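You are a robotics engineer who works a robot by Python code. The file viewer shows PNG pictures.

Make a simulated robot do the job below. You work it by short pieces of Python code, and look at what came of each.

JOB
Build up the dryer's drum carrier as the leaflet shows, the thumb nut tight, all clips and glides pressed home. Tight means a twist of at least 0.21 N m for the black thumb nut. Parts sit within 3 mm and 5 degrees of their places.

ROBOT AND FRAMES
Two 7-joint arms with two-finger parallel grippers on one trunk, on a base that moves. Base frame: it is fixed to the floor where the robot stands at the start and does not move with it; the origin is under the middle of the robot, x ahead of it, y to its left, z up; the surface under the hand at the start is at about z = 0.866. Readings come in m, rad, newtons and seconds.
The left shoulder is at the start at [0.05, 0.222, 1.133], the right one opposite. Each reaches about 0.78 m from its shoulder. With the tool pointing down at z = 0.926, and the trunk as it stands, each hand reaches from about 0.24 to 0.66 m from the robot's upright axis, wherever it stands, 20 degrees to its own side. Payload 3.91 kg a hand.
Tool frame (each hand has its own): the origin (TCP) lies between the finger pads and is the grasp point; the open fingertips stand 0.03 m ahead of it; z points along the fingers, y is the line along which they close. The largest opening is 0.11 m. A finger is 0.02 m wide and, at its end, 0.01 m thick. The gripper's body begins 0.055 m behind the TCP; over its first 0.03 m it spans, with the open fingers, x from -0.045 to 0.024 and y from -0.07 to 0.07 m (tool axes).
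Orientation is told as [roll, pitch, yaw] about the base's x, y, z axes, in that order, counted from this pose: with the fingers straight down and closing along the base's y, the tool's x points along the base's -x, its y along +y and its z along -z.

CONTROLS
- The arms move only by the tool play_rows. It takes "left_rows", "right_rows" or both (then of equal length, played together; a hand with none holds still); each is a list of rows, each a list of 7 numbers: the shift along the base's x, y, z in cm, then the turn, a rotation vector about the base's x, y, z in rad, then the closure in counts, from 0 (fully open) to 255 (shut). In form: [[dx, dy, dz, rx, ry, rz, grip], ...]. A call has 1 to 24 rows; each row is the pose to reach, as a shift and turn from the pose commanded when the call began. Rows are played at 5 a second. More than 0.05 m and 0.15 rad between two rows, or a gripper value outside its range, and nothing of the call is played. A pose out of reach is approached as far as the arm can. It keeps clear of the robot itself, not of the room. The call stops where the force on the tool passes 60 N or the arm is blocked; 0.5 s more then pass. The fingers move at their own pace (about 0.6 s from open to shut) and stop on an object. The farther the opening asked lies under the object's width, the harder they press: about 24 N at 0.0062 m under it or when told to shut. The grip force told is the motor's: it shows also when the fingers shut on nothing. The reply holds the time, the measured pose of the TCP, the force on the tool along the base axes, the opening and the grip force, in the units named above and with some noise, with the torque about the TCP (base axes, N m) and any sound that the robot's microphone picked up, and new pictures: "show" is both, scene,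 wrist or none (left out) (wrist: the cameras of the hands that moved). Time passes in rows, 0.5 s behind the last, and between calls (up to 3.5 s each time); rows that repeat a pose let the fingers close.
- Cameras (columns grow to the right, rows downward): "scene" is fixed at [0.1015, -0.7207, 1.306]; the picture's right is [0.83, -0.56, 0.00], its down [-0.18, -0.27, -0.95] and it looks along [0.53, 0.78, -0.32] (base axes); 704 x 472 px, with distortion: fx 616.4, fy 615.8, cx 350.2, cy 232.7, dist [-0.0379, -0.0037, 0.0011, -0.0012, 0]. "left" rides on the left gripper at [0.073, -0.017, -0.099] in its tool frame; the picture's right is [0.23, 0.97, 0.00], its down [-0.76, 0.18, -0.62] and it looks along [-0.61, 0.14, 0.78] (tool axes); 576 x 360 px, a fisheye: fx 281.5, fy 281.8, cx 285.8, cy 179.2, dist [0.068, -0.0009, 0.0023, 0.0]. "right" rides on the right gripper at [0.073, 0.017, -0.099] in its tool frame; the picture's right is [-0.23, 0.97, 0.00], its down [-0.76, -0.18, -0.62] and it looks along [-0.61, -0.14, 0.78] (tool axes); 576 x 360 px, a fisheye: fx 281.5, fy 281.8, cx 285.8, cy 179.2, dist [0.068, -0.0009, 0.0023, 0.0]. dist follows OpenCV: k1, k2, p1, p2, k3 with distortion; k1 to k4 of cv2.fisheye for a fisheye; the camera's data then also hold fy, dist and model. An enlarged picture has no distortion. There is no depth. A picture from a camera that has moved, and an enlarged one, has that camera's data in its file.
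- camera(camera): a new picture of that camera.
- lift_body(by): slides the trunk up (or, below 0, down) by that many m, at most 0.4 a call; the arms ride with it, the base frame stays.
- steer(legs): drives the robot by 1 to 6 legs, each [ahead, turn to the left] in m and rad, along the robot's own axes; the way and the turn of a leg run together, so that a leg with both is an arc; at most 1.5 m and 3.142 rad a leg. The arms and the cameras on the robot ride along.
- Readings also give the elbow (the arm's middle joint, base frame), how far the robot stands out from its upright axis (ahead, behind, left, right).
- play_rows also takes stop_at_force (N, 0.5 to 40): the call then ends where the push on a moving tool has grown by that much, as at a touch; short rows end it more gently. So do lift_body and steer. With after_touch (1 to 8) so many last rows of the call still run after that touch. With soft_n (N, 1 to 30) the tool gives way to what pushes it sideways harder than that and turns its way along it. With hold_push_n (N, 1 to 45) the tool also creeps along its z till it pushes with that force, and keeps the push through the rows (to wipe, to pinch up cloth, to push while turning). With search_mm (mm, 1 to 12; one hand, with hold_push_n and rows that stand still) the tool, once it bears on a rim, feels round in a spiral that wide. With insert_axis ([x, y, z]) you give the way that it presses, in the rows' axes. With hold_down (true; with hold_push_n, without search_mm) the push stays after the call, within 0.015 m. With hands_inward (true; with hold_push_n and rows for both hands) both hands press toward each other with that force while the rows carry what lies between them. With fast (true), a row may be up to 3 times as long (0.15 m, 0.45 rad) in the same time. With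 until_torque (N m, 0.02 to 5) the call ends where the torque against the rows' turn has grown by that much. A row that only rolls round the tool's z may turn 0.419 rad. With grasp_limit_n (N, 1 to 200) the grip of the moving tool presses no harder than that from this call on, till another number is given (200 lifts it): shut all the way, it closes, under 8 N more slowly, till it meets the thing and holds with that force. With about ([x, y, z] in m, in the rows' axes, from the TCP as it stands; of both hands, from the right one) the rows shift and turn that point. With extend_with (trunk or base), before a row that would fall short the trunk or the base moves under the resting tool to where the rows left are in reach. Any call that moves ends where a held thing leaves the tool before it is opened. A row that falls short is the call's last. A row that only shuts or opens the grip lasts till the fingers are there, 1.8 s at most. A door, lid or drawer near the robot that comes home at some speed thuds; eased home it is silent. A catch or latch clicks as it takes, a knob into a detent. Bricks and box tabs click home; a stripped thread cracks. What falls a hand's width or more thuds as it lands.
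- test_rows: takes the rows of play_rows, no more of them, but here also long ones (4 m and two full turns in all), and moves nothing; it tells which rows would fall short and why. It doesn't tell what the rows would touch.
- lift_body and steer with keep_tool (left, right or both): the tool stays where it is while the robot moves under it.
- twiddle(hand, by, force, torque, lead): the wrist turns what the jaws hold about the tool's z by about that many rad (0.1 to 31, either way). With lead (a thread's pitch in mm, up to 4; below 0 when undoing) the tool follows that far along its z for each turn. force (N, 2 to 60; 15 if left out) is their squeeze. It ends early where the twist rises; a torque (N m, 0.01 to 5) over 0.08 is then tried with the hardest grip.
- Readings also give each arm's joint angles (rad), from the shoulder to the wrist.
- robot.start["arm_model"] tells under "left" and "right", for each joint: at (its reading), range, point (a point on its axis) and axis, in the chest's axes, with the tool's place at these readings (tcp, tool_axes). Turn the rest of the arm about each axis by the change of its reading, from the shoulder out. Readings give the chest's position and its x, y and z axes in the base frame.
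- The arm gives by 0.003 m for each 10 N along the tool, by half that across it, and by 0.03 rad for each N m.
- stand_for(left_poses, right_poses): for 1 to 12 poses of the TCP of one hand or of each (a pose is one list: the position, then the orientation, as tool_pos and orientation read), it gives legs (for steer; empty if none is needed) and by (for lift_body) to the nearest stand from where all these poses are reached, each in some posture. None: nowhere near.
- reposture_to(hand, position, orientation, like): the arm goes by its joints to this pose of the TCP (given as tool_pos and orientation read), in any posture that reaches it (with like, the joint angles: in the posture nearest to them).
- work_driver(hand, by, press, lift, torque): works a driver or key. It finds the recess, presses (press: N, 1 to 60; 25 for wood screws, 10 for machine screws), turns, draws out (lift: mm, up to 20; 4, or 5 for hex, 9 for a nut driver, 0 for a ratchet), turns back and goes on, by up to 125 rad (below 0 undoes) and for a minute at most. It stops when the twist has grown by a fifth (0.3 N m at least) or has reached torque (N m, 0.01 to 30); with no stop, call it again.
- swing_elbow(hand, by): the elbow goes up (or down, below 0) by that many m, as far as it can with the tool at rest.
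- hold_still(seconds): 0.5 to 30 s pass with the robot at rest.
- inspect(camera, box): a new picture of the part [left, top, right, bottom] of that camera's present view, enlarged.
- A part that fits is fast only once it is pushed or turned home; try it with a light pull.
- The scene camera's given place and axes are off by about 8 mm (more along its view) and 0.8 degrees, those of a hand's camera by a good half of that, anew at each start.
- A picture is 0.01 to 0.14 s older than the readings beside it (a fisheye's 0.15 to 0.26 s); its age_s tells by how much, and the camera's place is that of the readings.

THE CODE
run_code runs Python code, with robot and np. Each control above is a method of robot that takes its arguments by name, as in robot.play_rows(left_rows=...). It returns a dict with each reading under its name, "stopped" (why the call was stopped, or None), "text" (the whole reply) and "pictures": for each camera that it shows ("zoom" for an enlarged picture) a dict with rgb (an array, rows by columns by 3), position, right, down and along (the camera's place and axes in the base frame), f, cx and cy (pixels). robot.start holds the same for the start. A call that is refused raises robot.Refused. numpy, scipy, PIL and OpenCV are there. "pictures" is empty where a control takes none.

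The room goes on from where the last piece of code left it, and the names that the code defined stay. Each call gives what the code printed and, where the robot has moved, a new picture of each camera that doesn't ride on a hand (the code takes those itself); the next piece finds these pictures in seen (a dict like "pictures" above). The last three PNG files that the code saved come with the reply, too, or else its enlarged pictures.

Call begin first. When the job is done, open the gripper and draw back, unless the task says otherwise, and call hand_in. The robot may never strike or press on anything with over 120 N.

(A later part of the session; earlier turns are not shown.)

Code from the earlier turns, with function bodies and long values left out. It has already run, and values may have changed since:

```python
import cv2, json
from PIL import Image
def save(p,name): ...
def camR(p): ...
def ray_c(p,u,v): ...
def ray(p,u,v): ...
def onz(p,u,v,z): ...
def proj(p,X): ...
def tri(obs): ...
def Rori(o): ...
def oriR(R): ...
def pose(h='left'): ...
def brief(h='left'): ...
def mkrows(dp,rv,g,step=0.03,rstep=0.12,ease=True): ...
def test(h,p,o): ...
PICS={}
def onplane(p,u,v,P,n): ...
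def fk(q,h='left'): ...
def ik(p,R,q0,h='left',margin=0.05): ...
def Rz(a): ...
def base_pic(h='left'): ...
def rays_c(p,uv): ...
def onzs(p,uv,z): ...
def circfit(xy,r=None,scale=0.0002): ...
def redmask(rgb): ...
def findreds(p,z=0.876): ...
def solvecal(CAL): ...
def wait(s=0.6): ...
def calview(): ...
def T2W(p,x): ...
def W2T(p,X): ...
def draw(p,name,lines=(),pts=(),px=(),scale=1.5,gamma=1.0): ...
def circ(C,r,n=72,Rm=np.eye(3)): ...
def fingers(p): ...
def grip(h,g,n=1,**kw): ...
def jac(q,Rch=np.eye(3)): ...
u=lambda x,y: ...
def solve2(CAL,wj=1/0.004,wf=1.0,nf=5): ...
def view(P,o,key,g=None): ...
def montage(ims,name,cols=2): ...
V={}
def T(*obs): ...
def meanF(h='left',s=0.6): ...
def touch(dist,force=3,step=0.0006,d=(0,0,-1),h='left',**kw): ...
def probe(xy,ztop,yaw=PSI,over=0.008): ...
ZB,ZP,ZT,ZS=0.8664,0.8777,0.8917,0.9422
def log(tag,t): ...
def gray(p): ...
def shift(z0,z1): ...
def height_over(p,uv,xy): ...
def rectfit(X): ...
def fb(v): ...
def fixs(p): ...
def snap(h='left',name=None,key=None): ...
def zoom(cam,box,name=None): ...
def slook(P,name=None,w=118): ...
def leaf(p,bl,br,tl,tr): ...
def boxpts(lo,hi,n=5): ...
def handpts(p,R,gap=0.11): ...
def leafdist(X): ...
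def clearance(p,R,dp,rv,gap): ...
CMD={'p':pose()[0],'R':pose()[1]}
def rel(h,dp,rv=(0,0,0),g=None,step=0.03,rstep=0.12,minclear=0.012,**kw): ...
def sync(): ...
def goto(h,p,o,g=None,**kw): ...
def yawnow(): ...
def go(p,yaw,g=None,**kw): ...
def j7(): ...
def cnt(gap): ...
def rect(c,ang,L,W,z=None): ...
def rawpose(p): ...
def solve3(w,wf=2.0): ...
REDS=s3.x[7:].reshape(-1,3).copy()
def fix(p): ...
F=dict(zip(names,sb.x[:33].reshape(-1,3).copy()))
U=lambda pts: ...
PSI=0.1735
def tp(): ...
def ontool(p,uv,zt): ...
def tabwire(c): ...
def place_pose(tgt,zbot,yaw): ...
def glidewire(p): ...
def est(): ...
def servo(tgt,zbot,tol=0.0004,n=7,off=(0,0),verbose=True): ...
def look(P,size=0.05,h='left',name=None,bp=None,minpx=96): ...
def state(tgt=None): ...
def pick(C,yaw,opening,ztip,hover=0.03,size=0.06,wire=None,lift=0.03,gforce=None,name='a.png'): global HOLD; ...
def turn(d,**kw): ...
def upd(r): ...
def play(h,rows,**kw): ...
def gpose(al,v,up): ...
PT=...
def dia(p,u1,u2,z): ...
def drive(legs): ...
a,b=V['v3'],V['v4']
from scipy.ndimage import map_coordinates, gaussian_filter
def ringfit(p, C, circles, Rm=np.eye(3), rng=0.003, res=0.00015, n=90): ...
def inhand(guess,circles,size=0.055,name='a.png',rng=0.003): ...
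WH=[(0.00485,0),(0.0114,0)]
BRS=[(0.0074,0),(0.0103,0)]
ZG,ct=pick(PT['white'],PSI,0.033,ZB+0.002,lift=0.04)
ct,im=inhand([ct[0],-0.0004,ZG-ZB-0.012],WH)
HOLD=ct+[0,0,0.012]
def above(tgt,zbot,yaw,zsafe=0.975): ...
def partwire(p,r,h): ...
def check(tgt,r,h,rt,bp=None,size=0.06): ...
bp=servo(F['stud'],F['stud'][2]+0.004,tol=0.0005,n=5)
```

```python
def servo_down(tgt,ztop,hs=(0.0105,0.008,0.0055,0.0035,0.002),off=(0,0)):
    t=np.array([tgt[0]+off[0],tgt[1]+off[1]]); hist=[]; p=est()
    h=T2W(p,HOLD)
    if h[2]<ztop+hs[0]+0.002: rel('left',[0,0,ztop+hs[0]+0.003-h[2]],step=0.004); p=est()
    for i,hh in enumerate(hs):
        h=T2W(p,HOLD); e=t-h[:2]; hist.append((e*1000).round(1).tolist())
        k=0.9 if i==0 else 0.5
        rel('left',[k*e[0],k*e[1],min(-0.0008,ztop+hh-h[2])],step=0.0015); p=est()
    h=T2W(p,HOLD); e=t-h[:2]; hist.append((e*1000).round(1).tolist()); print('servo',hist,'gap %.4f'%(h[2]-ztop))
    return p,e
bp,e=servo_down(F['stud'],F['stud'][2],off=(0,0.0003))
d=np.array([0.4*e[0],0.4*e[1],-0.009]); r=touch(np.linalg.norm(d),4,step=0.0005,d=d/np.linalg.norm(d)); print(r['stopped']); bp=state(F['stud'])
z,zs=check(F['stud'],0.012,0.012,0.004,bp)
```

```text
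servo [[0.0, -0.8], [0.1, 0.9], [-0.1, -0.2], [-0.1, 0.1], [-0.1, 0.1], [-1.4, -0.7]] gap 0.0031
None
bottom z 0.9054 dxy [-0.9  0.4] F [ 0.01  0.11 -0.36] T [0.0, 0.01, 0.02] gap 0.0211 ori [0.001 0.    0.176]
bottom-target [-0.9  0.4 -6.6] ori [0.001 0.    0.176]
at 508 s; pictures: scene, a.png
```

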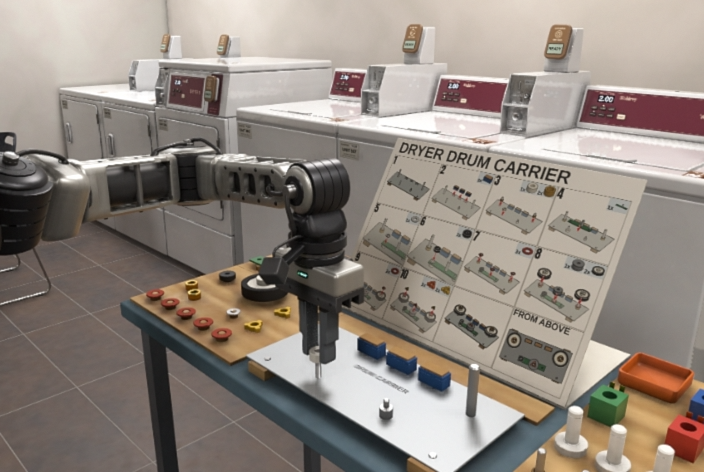

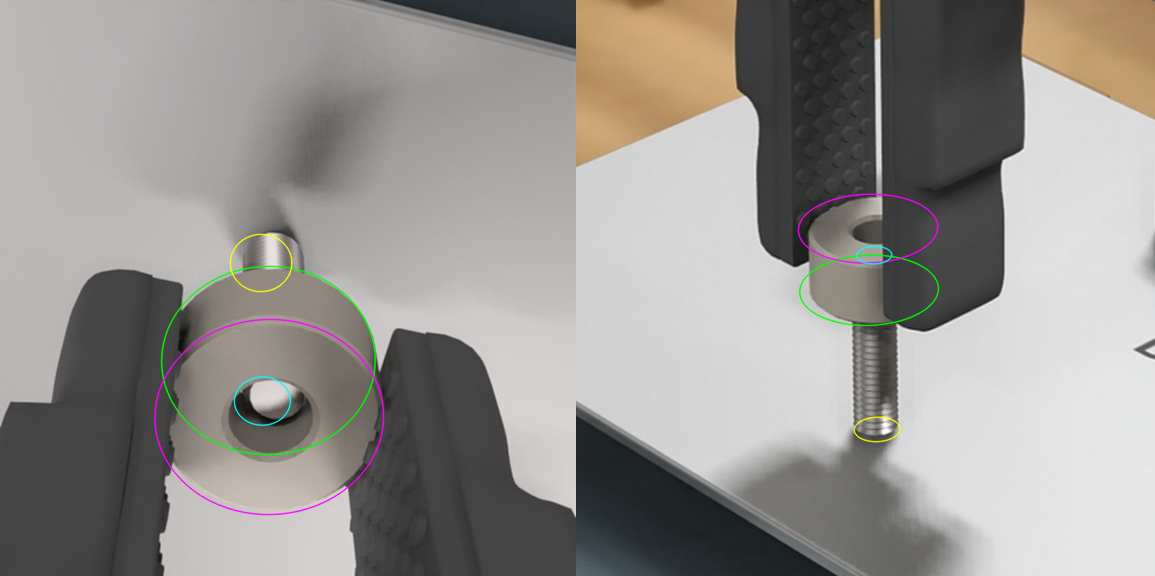

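```python
def lower(tgt,zseat,force=5):
    for k in range(6):
        h=T2W(est(),HOLD); d=h[2]-zseat
        if d>0.006:
            r=touch(d-0.004,force+2,step=0.0015)
            if r['stopped']:
                Fm=meanF(); print('stopped early at',T2W(snap(),HOLD)[2],'F',Fm)
                if np.linalg.norm(Fm[:2])>1.0: rel('left',[Fm[0]*0.00015,Fm[1]*0.00015,0.0003]); continue
                return False
        else: break
    r=touch(0.008,force,step=0.0005); print('seat:',bool(r['stopped'])); state(tgt); return bool(r['stopped'])
def release(opening,up=0.02):
    grip('left',cnt(opening)); wait(0.8); rel('left',[0,0,up],step=0.004)
def rise(z=1.0):
    p=CMD['p']; rel('left',[0,0,max(0,z-p[2])],step=0.02)
ok=lower(F['stud'],ZP)
if ok: release(0.033); rise(0.99)
slook(F['stud']-[0,0,0.02],'a.png');
```

```text
seat: True
bottom z 0.8792 dxy [-0.6  0.7] F [-2.1   1.98  0.6 ] T [0.02, 0.06, 0.04] gap 0.0211 ori [0.003 0.002 0.177]
at 520 s; pictures: scene, a.png
```

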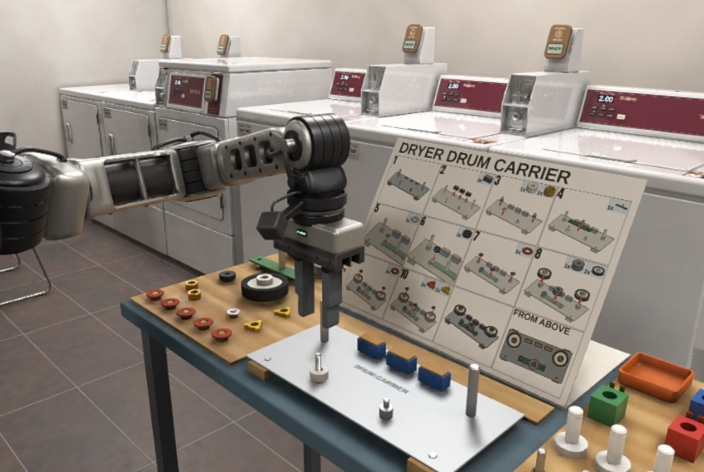

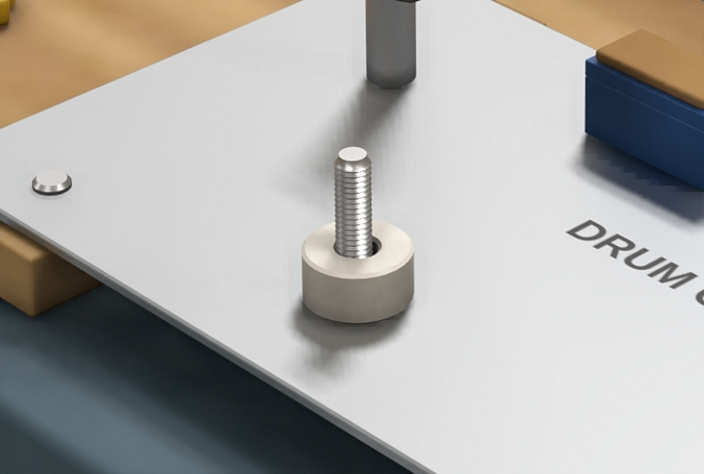

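```python
ZP=0.8785
def fetch(C,yaw,opening,ztip,ztop,circles,lift=0.04,size=0.055,gforce=None):
    rise(0.995); go([C[0],C[1],0.995],yaw,g=cnt(opening))
    ZG,ct=pick(C,yaw,opening,ztip,lift=lift,gforce=gforce)
    ct,im=inhand([ct[0]+0.001,-0.0003,ZG-ztop],circles,size,name='b.png'); return ct
ct=fetch(PT['brass1'],PSI,0.031,ZB+0.002,ZB+0.012,BRS); HOLD=ct+[0,0,0.012]
above(F['shL'],ZS+0.014,PSI)
bp,e=servo_down(F['shL'],ZS)
z,zs=check(F['shL'],0.011,0.012,0.006,bp)
```

```text
servo [[-0.6, -0.8, -11.5], [0.4, 0.8, -0.7], [0.1, 1.0, -0.2], [-0.9, -0.4, 0.3]]
at depth [-0.   0.6 -2.4]
left pos [0.4434, 0.2157, 0.8976] ori [0.002, 0.003, 0.175] F [-0.1, 0.0, -0.2] gap 0.021 gf 24.0 stop None
tcp z [np.float64(0.8977420511564622), np.float64(0.8976926460264985)] F [-0.11, 0.36, -0.29] C in tool [ 0.     -0.0002  0.0199]
in hand [ 0.0007 -0.0001  0.0193] score 0.477
servo [[-0.1, 1.7], [-0.2, -0.7], [-0.3, -0.4], [-0.0, -1.0], [-0.1, 1.1], [-0.4, -0.4]] gap 0.0014
bottom-target [0.4 0.4 1.8] ori [-0.003 -0.005  0.176]
at 548 s; pictures: scene, b.png, a.png
```

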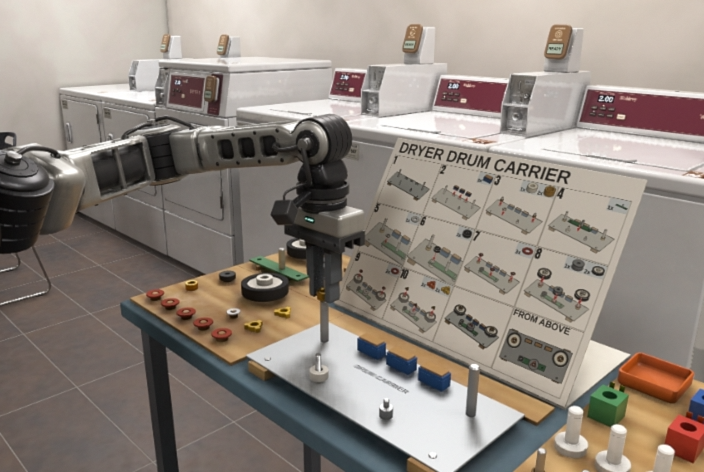

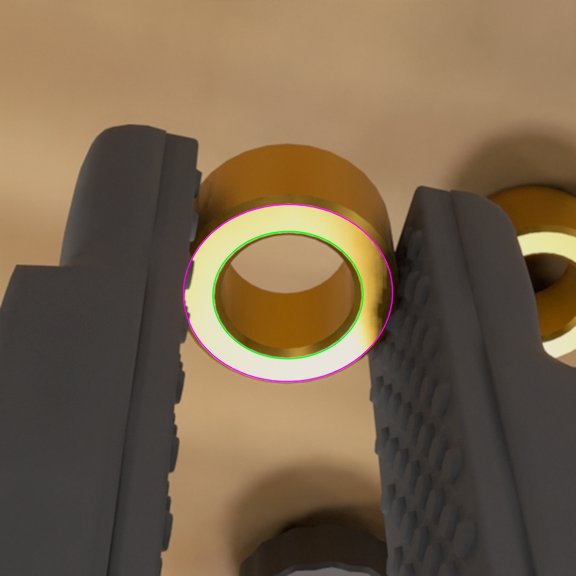

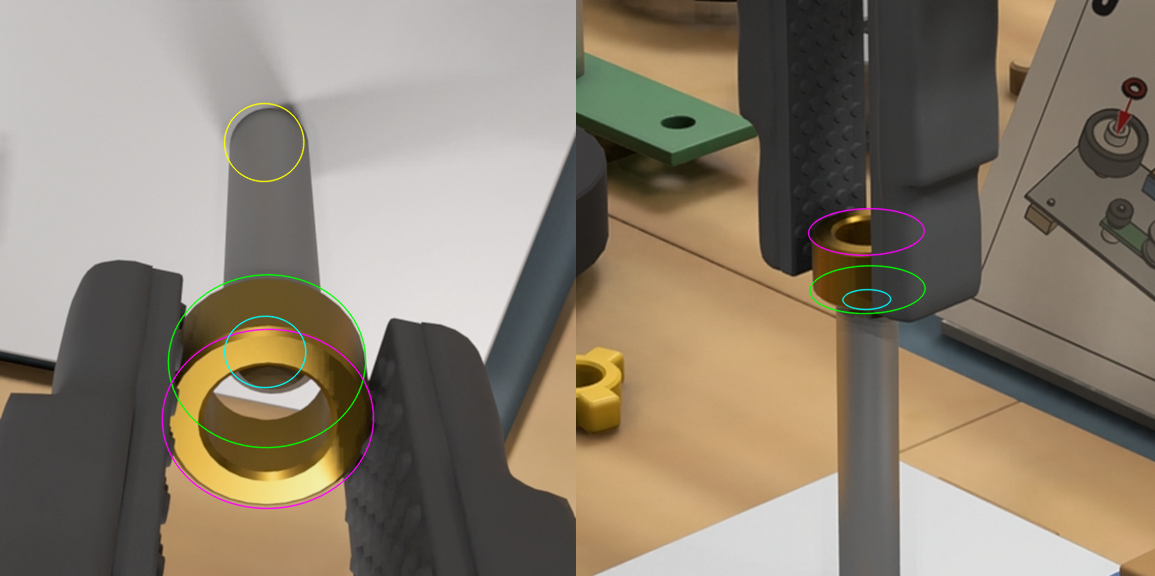

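```python
def thread(tgt,ztop,e=(0,0),depth=0.009,force=4):
    d=np.array([0.3*e[0],0.3*e[1],-depth]); r=touch(np.linalg.norm(d),force,step=0.0005,d=d/np.linalg.norm(d)); bp=state(tgt)
    ok=T2W(bp,HOLD)[2]<ztop-0.004; print('threaded',ok,'stopped',bool(r['stopped'])); return ok
ok=thread(F['shL'],ZS) and lower(F['shL'],ZP)
if ok:
    release(0.031); rise(0.995); slook([*F['shL'][:2],0.9],'c.png')
    ct=fetch(PT['brass2'],PSI,0.031,ZB+0.002,ZB+0.012,BRS); HOLD=ct+[0,0,0.012]
    above(F['shR'],ZS+0.014,PSI)
    bp,e=servo_down(F['shR'],ZS)
    z,zs=check(F['shR'],0.011,0.012,0.006,bp)
```

```text
bottom z 0.9346 dxy [-0.5  0.4] F [ 0.06  0.11 -0.3 ] T [0.0, 0.02, 0.01] gap 0.021 ori [-0.003 -0.005  0.176]
threaded True stopped False
seat: True
bottom z 0.8776 dxy [0.  0.7] F [-0.19 -0.25  0.22] T [0.0, -0.02, -0.02] gap 0.021 ori [-0.003 -0.005  0.175]
servo [[-0.9, -0.4, -11.7], [1.8, 0.6, -1.5], [0.1, 0.1, -0.3]]
at depth [-0.   1.1 -1.1]
left pos [0.4554, 0.2574, 0.8992] ori [0.001, 0.002, 0.174] F [0.0, -0.2, 0.7] gap 0.0209 gf 23.7 stop None
tcp z [np.float64(0.8988524455585376), np.float64(0.8987513630415969)] F [0.42, 0.21, 0.19] C in tool [0.0005 0.0001 0.0205]
in hand [ 0.0004 -0.      0.0204] score 0.480
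servo [[-0.5, 0.5], [-0.8, 0.1], [0.8, 0.3], [0.3, 0.3], [0.5, -0.7], [-0.7, 1.2]] gap 0.0006
bottom-target [ 0.7 -1.2  1.1] ori [-0.    -0.005  0.175]
at 597 s; pictures: scene, c.png, b.png, a.png
```

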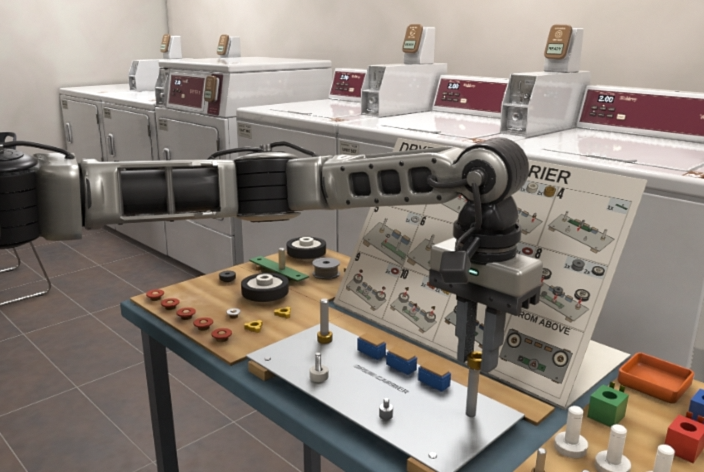

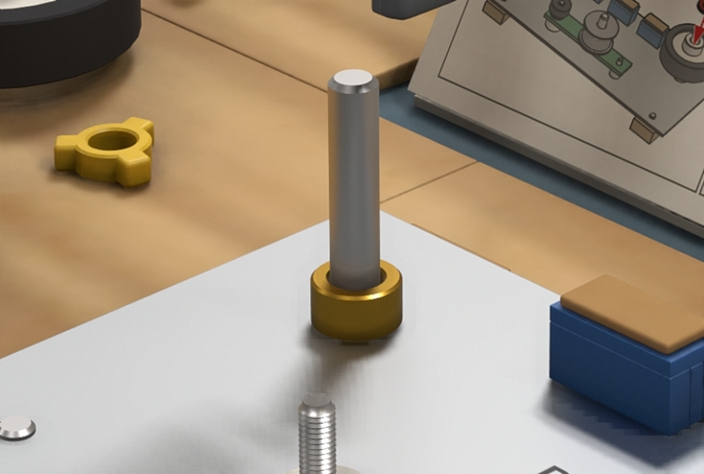

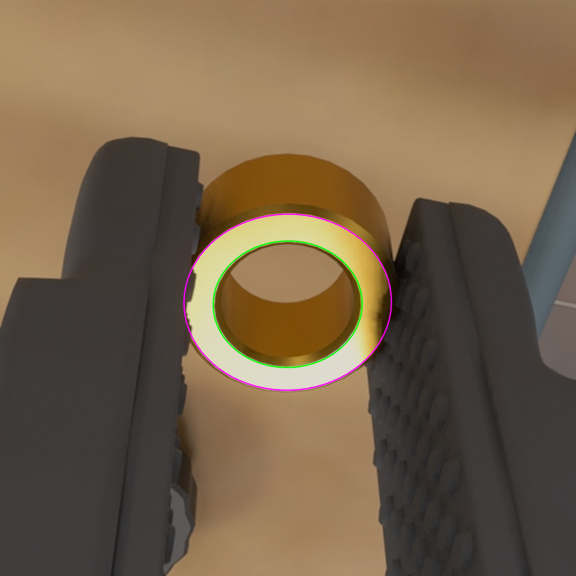

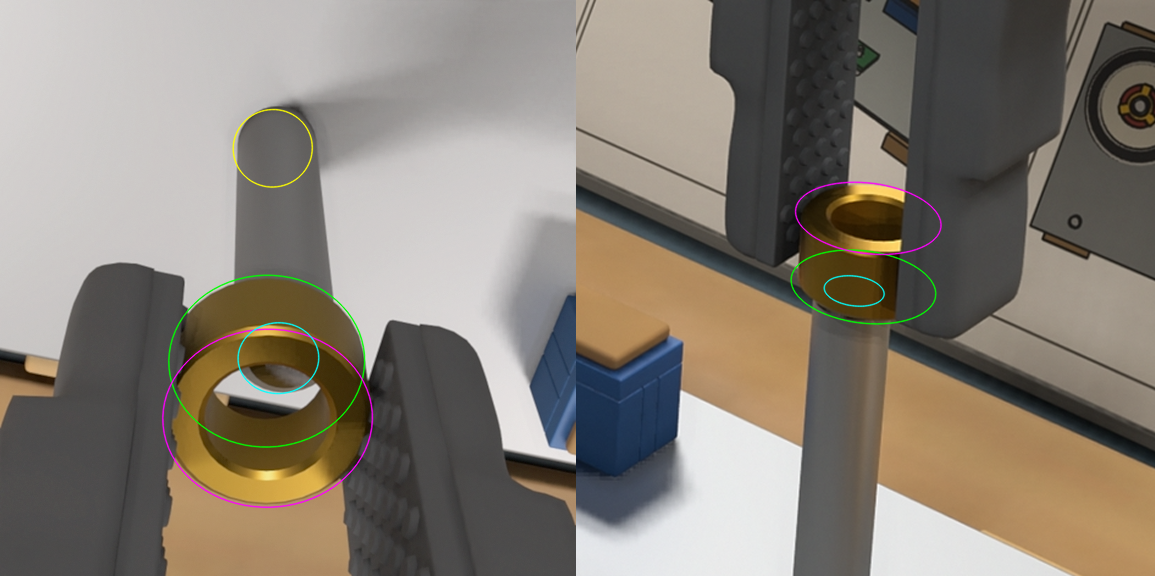

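```python
rel('left',[-0.0007,0.0015,0.0005]); bp=est(); print((T2W(bp,HOLD)-F['shR'])*1000)
ok=thread(F['shR'],ZS) and lower(F['shR'],ZP)
if ok:
    release(0.031); rise(0.995)
slook([*F['shR'][:2],0.9],'c.png');
```

```text
[0.198  0.8478 0.8323]
bottom z 0.9342 dxy [-0.3  2.1] F [ 0.19 -1.22 -0.26] T [-0.04, 0.0, 0.0] gap 0.0196 ori [-0.002 -0.005  0.175]
threaded True stopped False
seat: False
bottom z 0.8782 dxy [0.3 1. ] F [ 0.88 -0.25  3.39] T [0.04, -0.06, 0.0] gap 0.0196 ori [-0.002 -0.007  0.174]
at 615 s; pictures: scene, c.png
```

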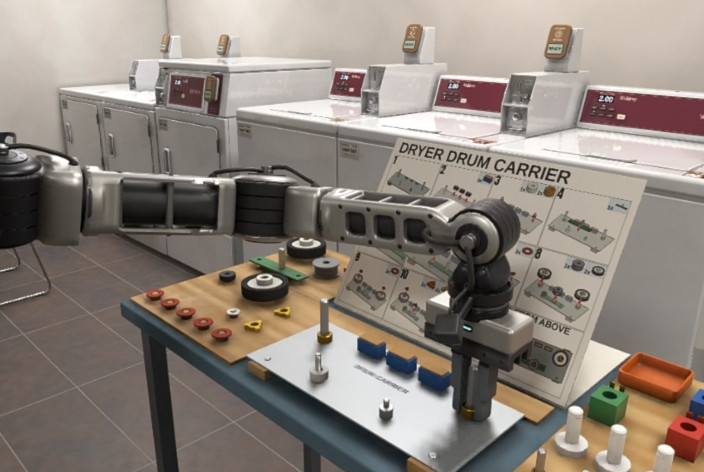

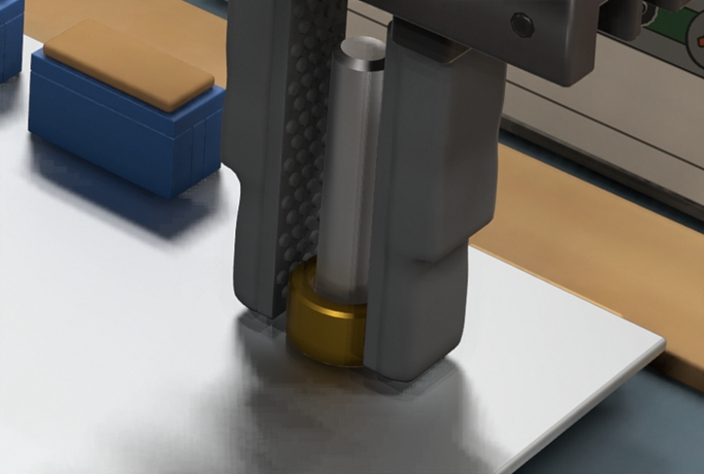

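```python
release(0.031); rise(1.0); slook([*F['shR'][:2],0.9],'c.png')
go([0.52,-0.05,1.01],PSI); go([0.56,0.2,1.01],PSI)
ZA=0.8797; AC=np.array([0.6168,0.2225,ZA+0.04])
go([AC[0],AC[1],1.0],PSI,g=cnt(0.024))
ZG,ct=pick(AC,PSI,0.024,ZA+0.008,hover=0.06,lift=0.05)
bp=est(); zt=ZG-ZA
hS=W2T(bp,T2W(bp,[ct[0],0.0697,zt])); 
cS,i1=inhand([0.0005,0.0697,zt],[(0.0047,0)],0.04,None,rng=0.004); cP,i2=inhand([0.0005,-0.046,zt],[(0.0045,0)],0.04,None,rng=0.004); cT,i3=inhand([0.0005,0,zt-0.04],[(0.0045,0),(0.006,0.0015)],0.04,None,rng=0.004)
montage([i1,i2,i3,cv2.resize(bp['rgb'],None,fx=1,fy=1)],'a.png'); print(np.linalg.norm(cS-cP))
```

```text
servo [[-0.2, 1.0, -23.2], [-0.9, 0.4, -1.8], [0.5, -0.8, 0.1], [0.4, -0.7, 0.1]]
at depth [-0.1  1.4 -1.2]
left pos [0.6162, 0.2234, 0.9188] ori [-0.004, 0.0, 0.173] F [0.2, 0.8, -0.2] gap 0.0113 gf 23.8 stop None
tcp z [np.float64(0.9182160090876725), np.float64(0.9187215207059362)] F [-0.16, 0.87, -0.26] C in tool [-0.0001 -0.0008 -0.001 ]
in hand [0.0014 0.0697 0.0388] score 0.371
in hand [ 0.0009 -0.046   0.0388] score 0.387
in hand [ 0.0013 -0.0001 -0.0012] score 0.374
0.11565087548306754
at 640 s; pictures: scene, c.png, a.png
```

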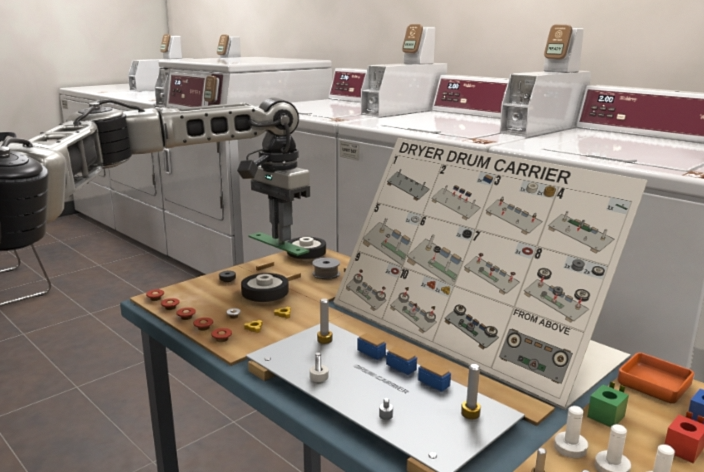

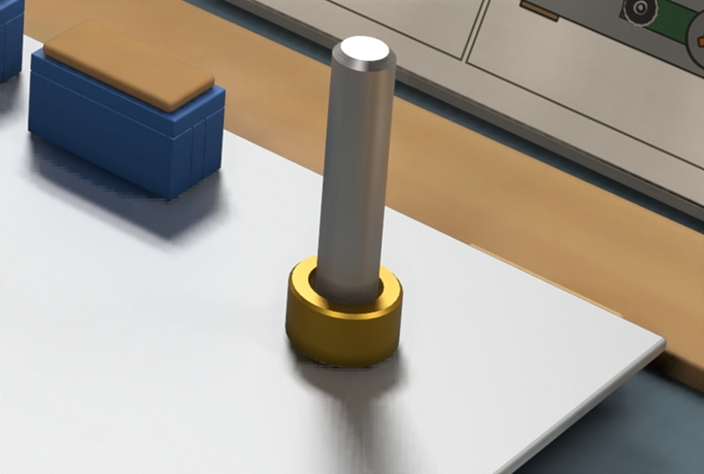

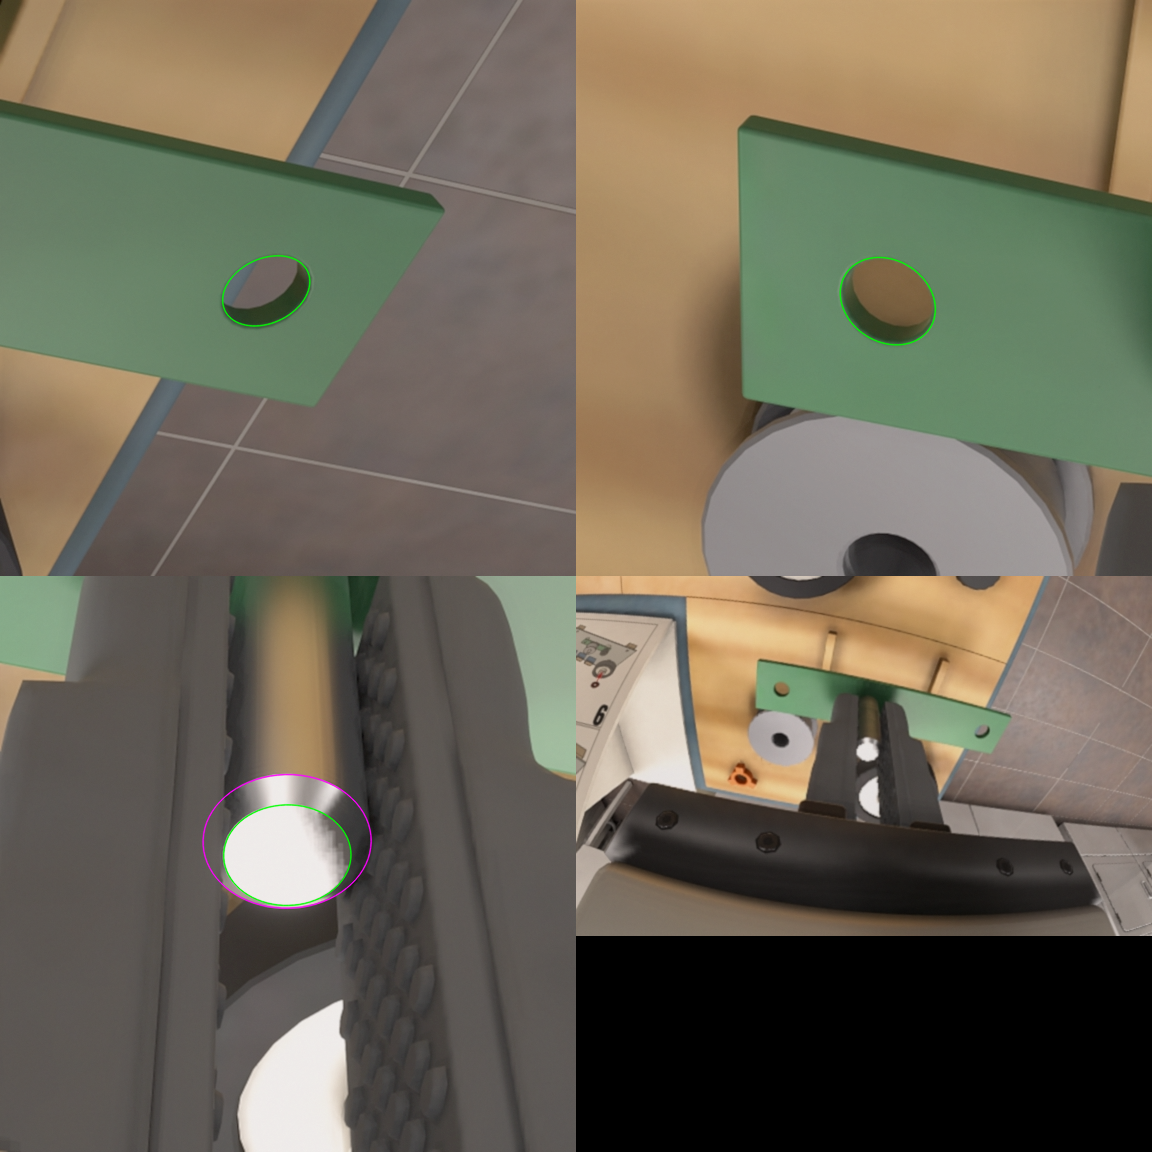

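```python
cS=cS+[0,0.0002,0.0004]; cP=cP+[0,-0.0001,0.0004]; HOLD=cS+[0,0,0.003]; HP=cP+[0,0,0.003]; YA=0.1688
rise(1.02); go([0.54,0.18,1.02],YA); go([0.48,-0.05,1.02],YA)
above(F['stud'],F['stud'][2]+0.014,YA,zsafe=0.97)
bp,e=servo_down(F['stud'],F['stud'][2])
def armcheck(bp):
    z1=look(T2W(bp,HOLD+[0.006,0,0]),0.05,bp=bp); z2=look(T2W(bp,HP+[0.006,0,0]),0.05,bp=bp)
    i1=draw(z1,None,[circ(T2W(z1,HOLD),0.0047),circ(F['stud'],0.003),circ([*F['stud'][:2],0.8905],0.012)],scale=1)
    i2=draw(z2,None,[circ(T2W(z2,HP),0.0045),circ(F['pin'],0.0023),circ(F['pinsh'],0.008)],scale=1)
    zs=slook((F['stud']+F['pin'])/2,w=130); i3=draw(zs,None,[circ(T2W(z1,HOLD-[0,0,0.003]),0.0047),circ(T2W(z1,HP-[0,0,0.003]),0.0045),circ(F['stud'],0.003),circ(F['pin'],0.0023)],scale=1152/704)
    Image.fromarray(np.vstack([np.hstack([i1,i2]),i3[:,:1152]])).save('a.png')
    print('stud',((T2W(bp,HOLD)-F['stud'])*1000).round(1),'pin',((T2W(bp,HP)-F['pin'])*1000).round(1),oriR(bp['tR'])); return z1,z2
z1,z2=armcheck(bp)
```

```text
servo [[-0.7, 0.3], [0.1, -1.0], [1.1, 0.3], [0.3, -0.2], [-0.3, -0.3], [0.4, 1.0]] gap 0.0016
stud [-0.4 -1.   1.6] pin [ 0.3 -0.9 13.1] [ 0.0012 -0.0036  0.1739]
at 655 s; pictures: scene, a.png
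```

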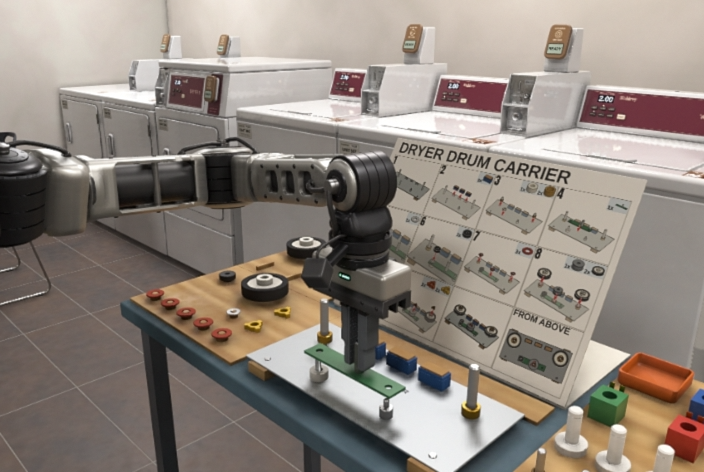

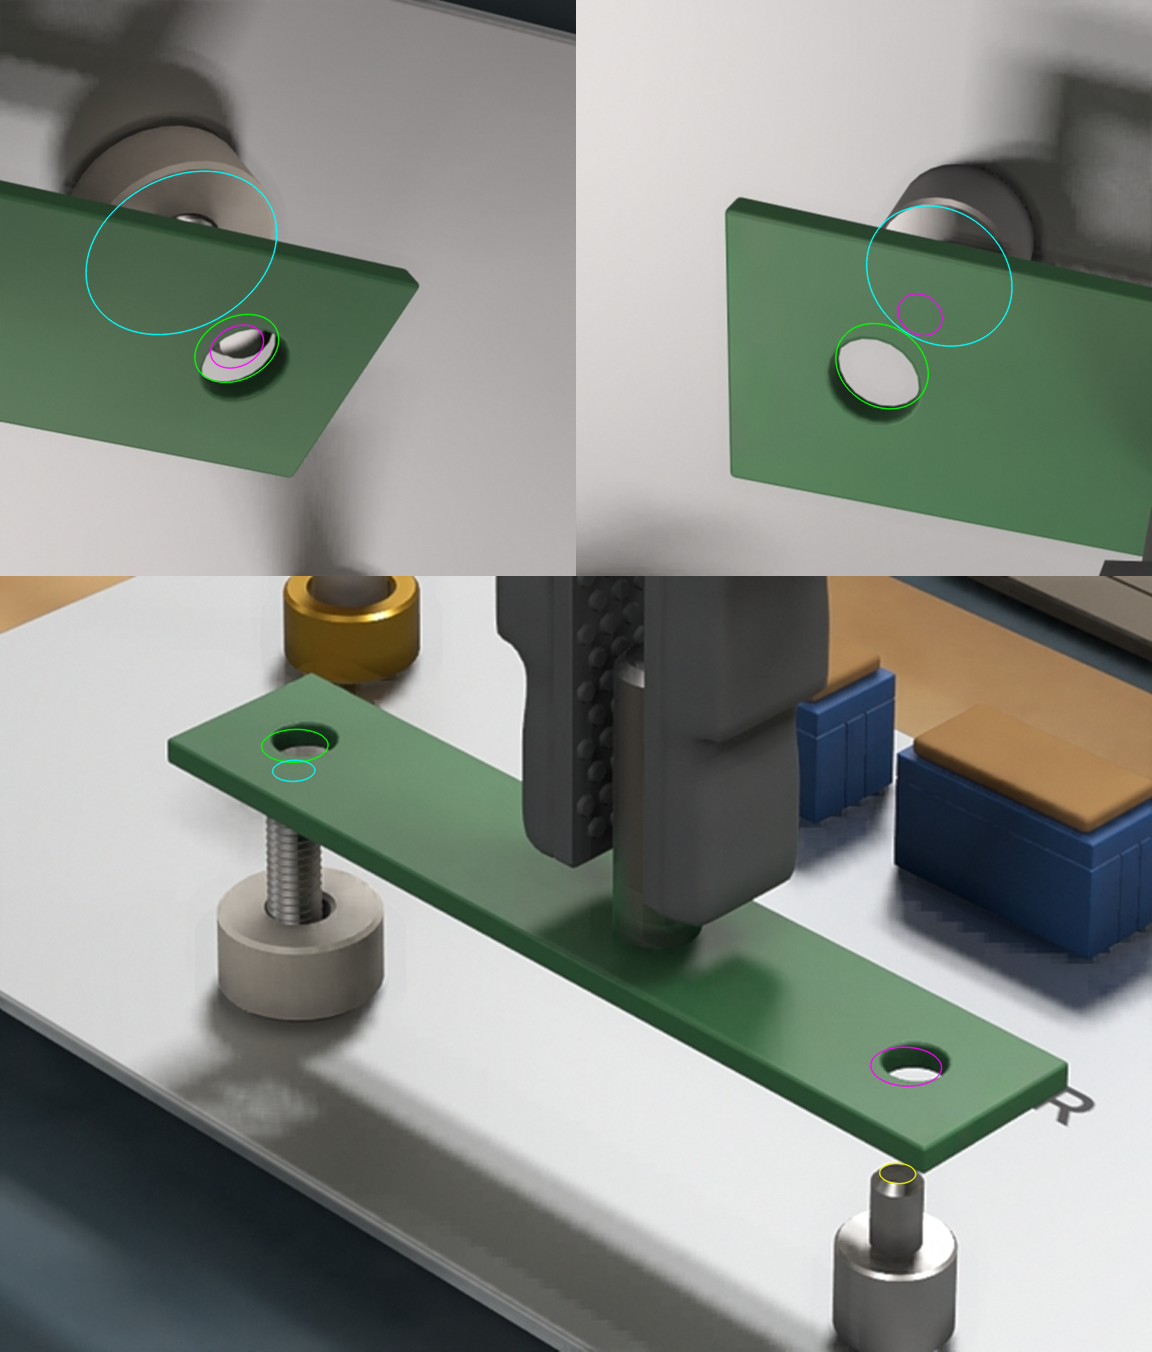

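```python
rel('left',[-0.001,0.0009,0.0003],[0,0,-0.005])
ok=thread(F['stud'],F['stud'][2],depth=0.010,force=3)
z1,z2=armcheck(est())
```

```text
bottom z 0.9043 dxy [-0.6  0.4] F [-0.34 -0.23 -1.93] T [-0.03, 0.0, -0.06] gap 0.0113 ori [-0.001 -0.003  0.166]
threaded True stopped False
stud [-0.6  0.4 -7.8] pin [-0.8  0.4  4. ] [-0.0008 -0.0029  0.1664]
at 661 s; pictures: scene, a.png
```

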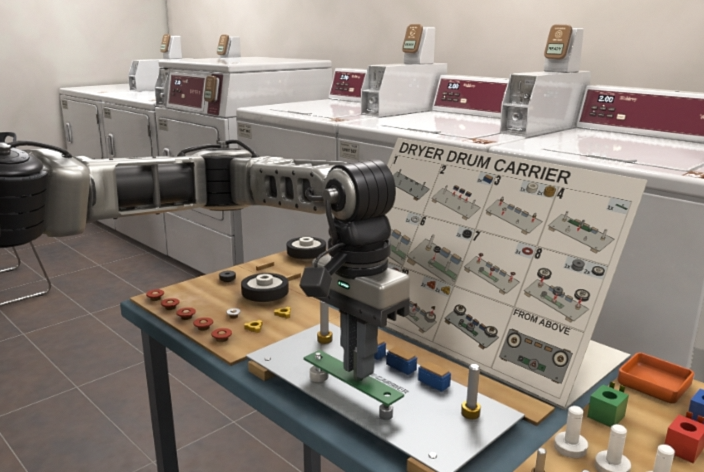

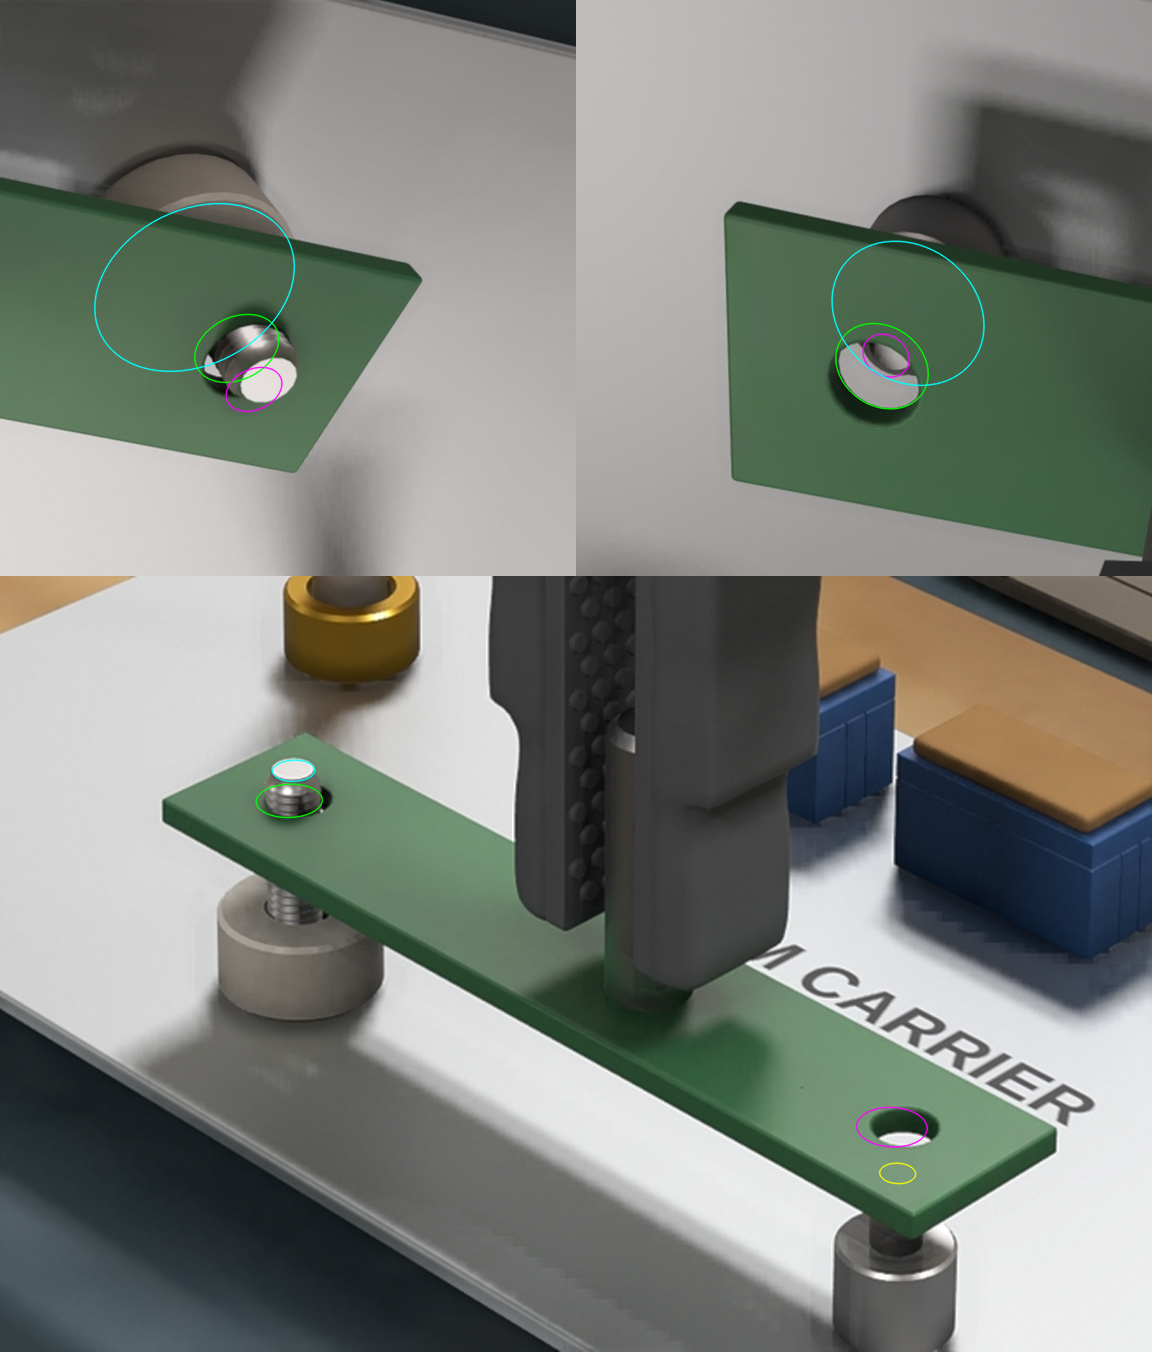

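```python
rel('left',[-0.0007,0.0004,0])
r=touch(0.018,5,step=0.0005); print(r['stopped']); bp=state(F['stud'])
z1,z2=armcheck(bp)
```

```text
stopped in row 10 (left hand): the force on the tool changed by as much as was asked; the commanded pose now lies on the row's line, as far along as the tool got
bottom z 0.8914 dxy [-0.9  1.3] F [0.13 0.03 0.32] T [-0.05, -0.01, 0.04] gap 0.0113 ori [-0.001 -0.003  0.166]
stud [ -0.9   1.3 -20.6] pin [-1.2  1.3 -8.9] [-0.0007 -0.0031  0.1664]
at 670 s; pictures: scene, a.png
```

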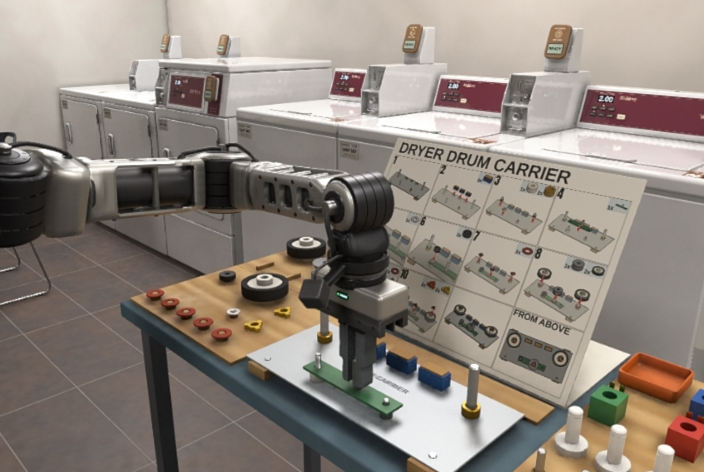

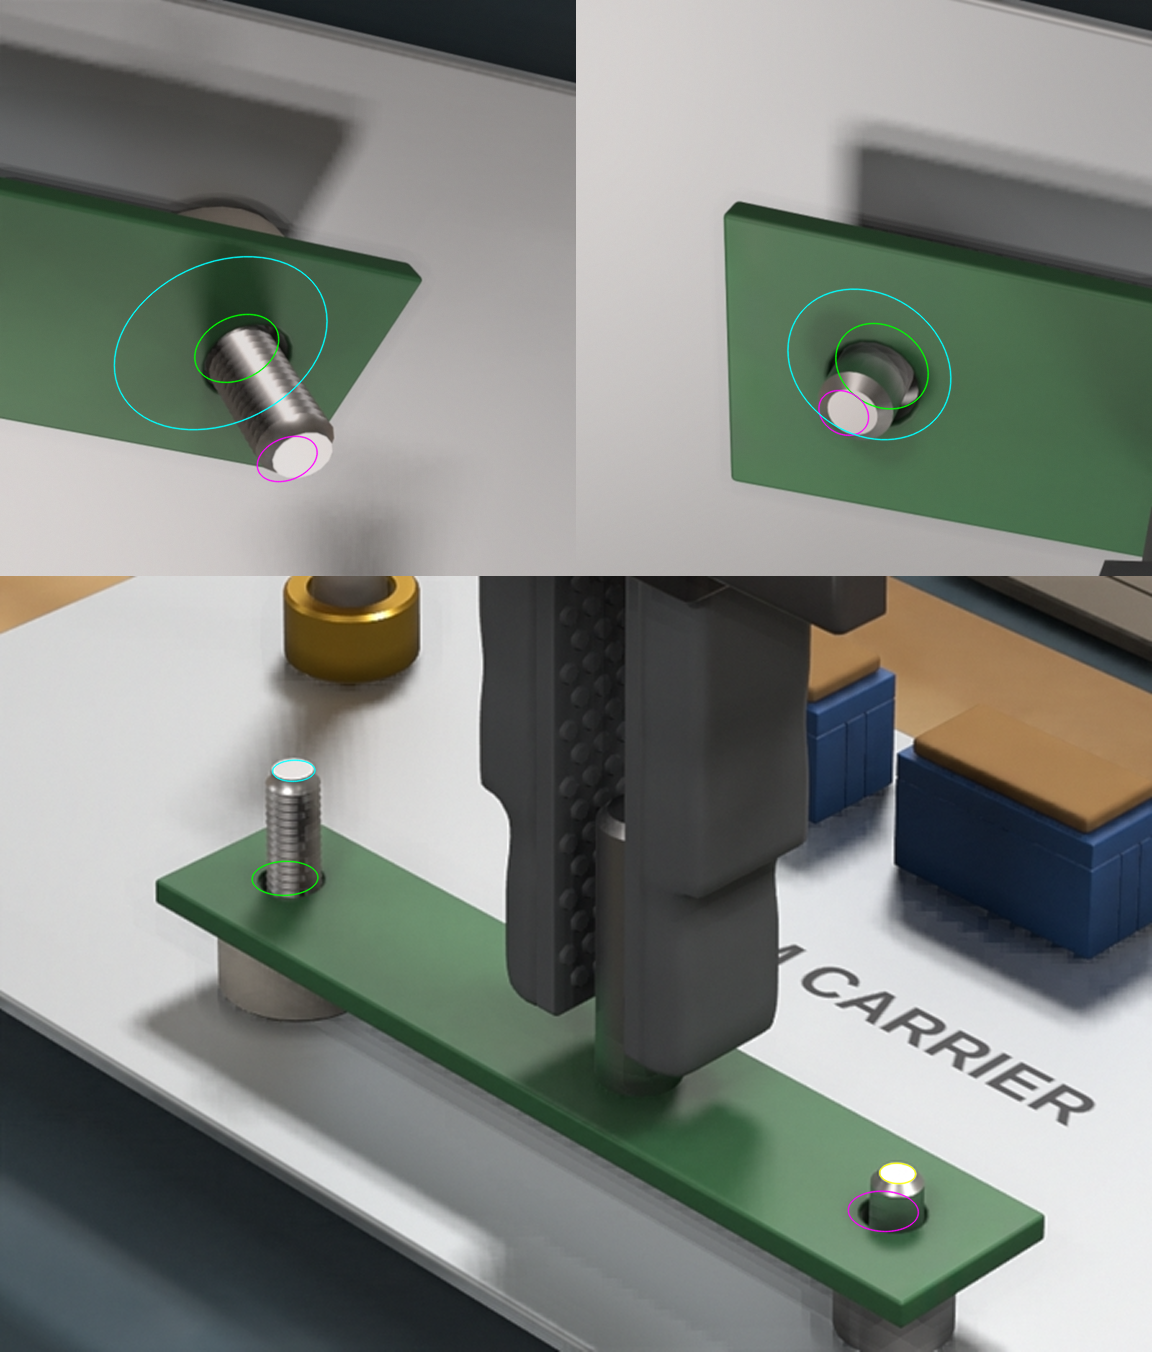

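```python
release(0.024,up=0.04); rise(0.995)
STL=[(0.00495,0),(0.0105,0)]
ct=fetch(PT['steel'],PSI,0.030,0.8755-0.0045,0.8755,STL); HOLD=ct+[0,0,0.002]
slook(T2W(est(),HOLD),'c.png');
```

```text
servo [[0.1, 1.1, -11.5], [-0.7, 0.1, 1.2], [0.6, -0.4, -1.3], [-0.3, 0.3, 0.1]]
at depth [ 0.5  0.1 -1.1]
left pos [0.4682, 0.1127, 0.9012] ori [0.002, 0.001, 0.173] F [0.7, 0.6, -0.4] gap 0.021 gf 24.2 stop None
tcp z [np.float64(0.9011070848234083), np.float64(0.9010539271531748)] F [0.64, -0.09, -0.18] C in tool [-0.0003 -0.0005  0.0255]
in hand [ 0.0008 -0.      0.0256] score 0.393
at 691 s; pictures: scene, b.png, c.png
```

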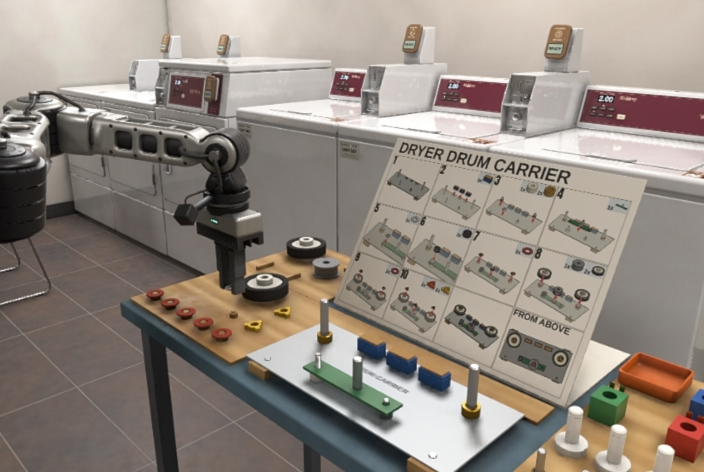

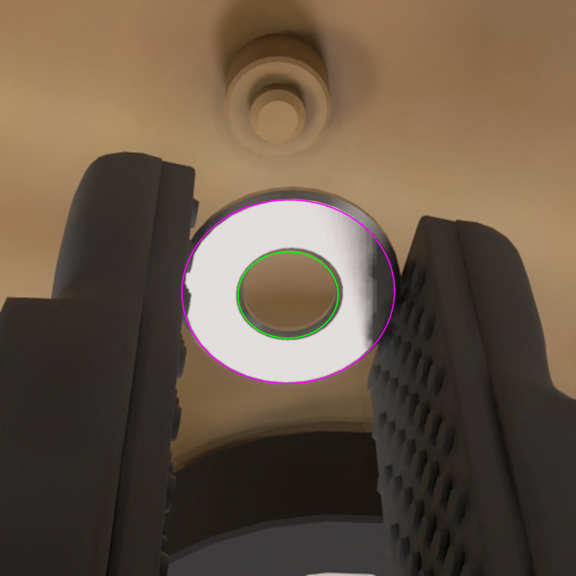

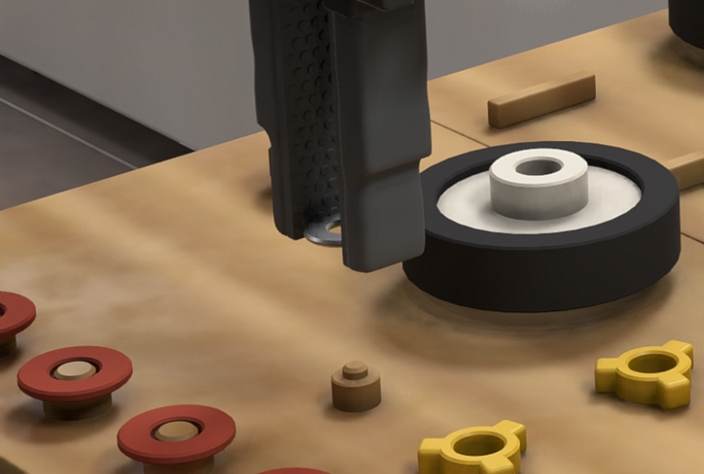

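```python
OFF=np.array([-0.0005,0.0008])
above(F['stud'],F['stud'][2]+0.014,PSI)
bp,e=servo_down(F['stud'],F['stud'][2],off=OFF)
z,zs=check(F['stud'],0.011,0.002,0.004,bp,size=0.04)
```

```text
servo [[-0.2, 1.1], [-0.7, -0.1], [0.7, 0.6], [-0.4, -1.7], [-0.9, 1.5], [-0.1, -0.0]] gap 0.0009
bottom-target [-0.4  0.8  0.9] ori [0.001 0.002 0.174]
at 703 s; pictures: scene, a.png
```

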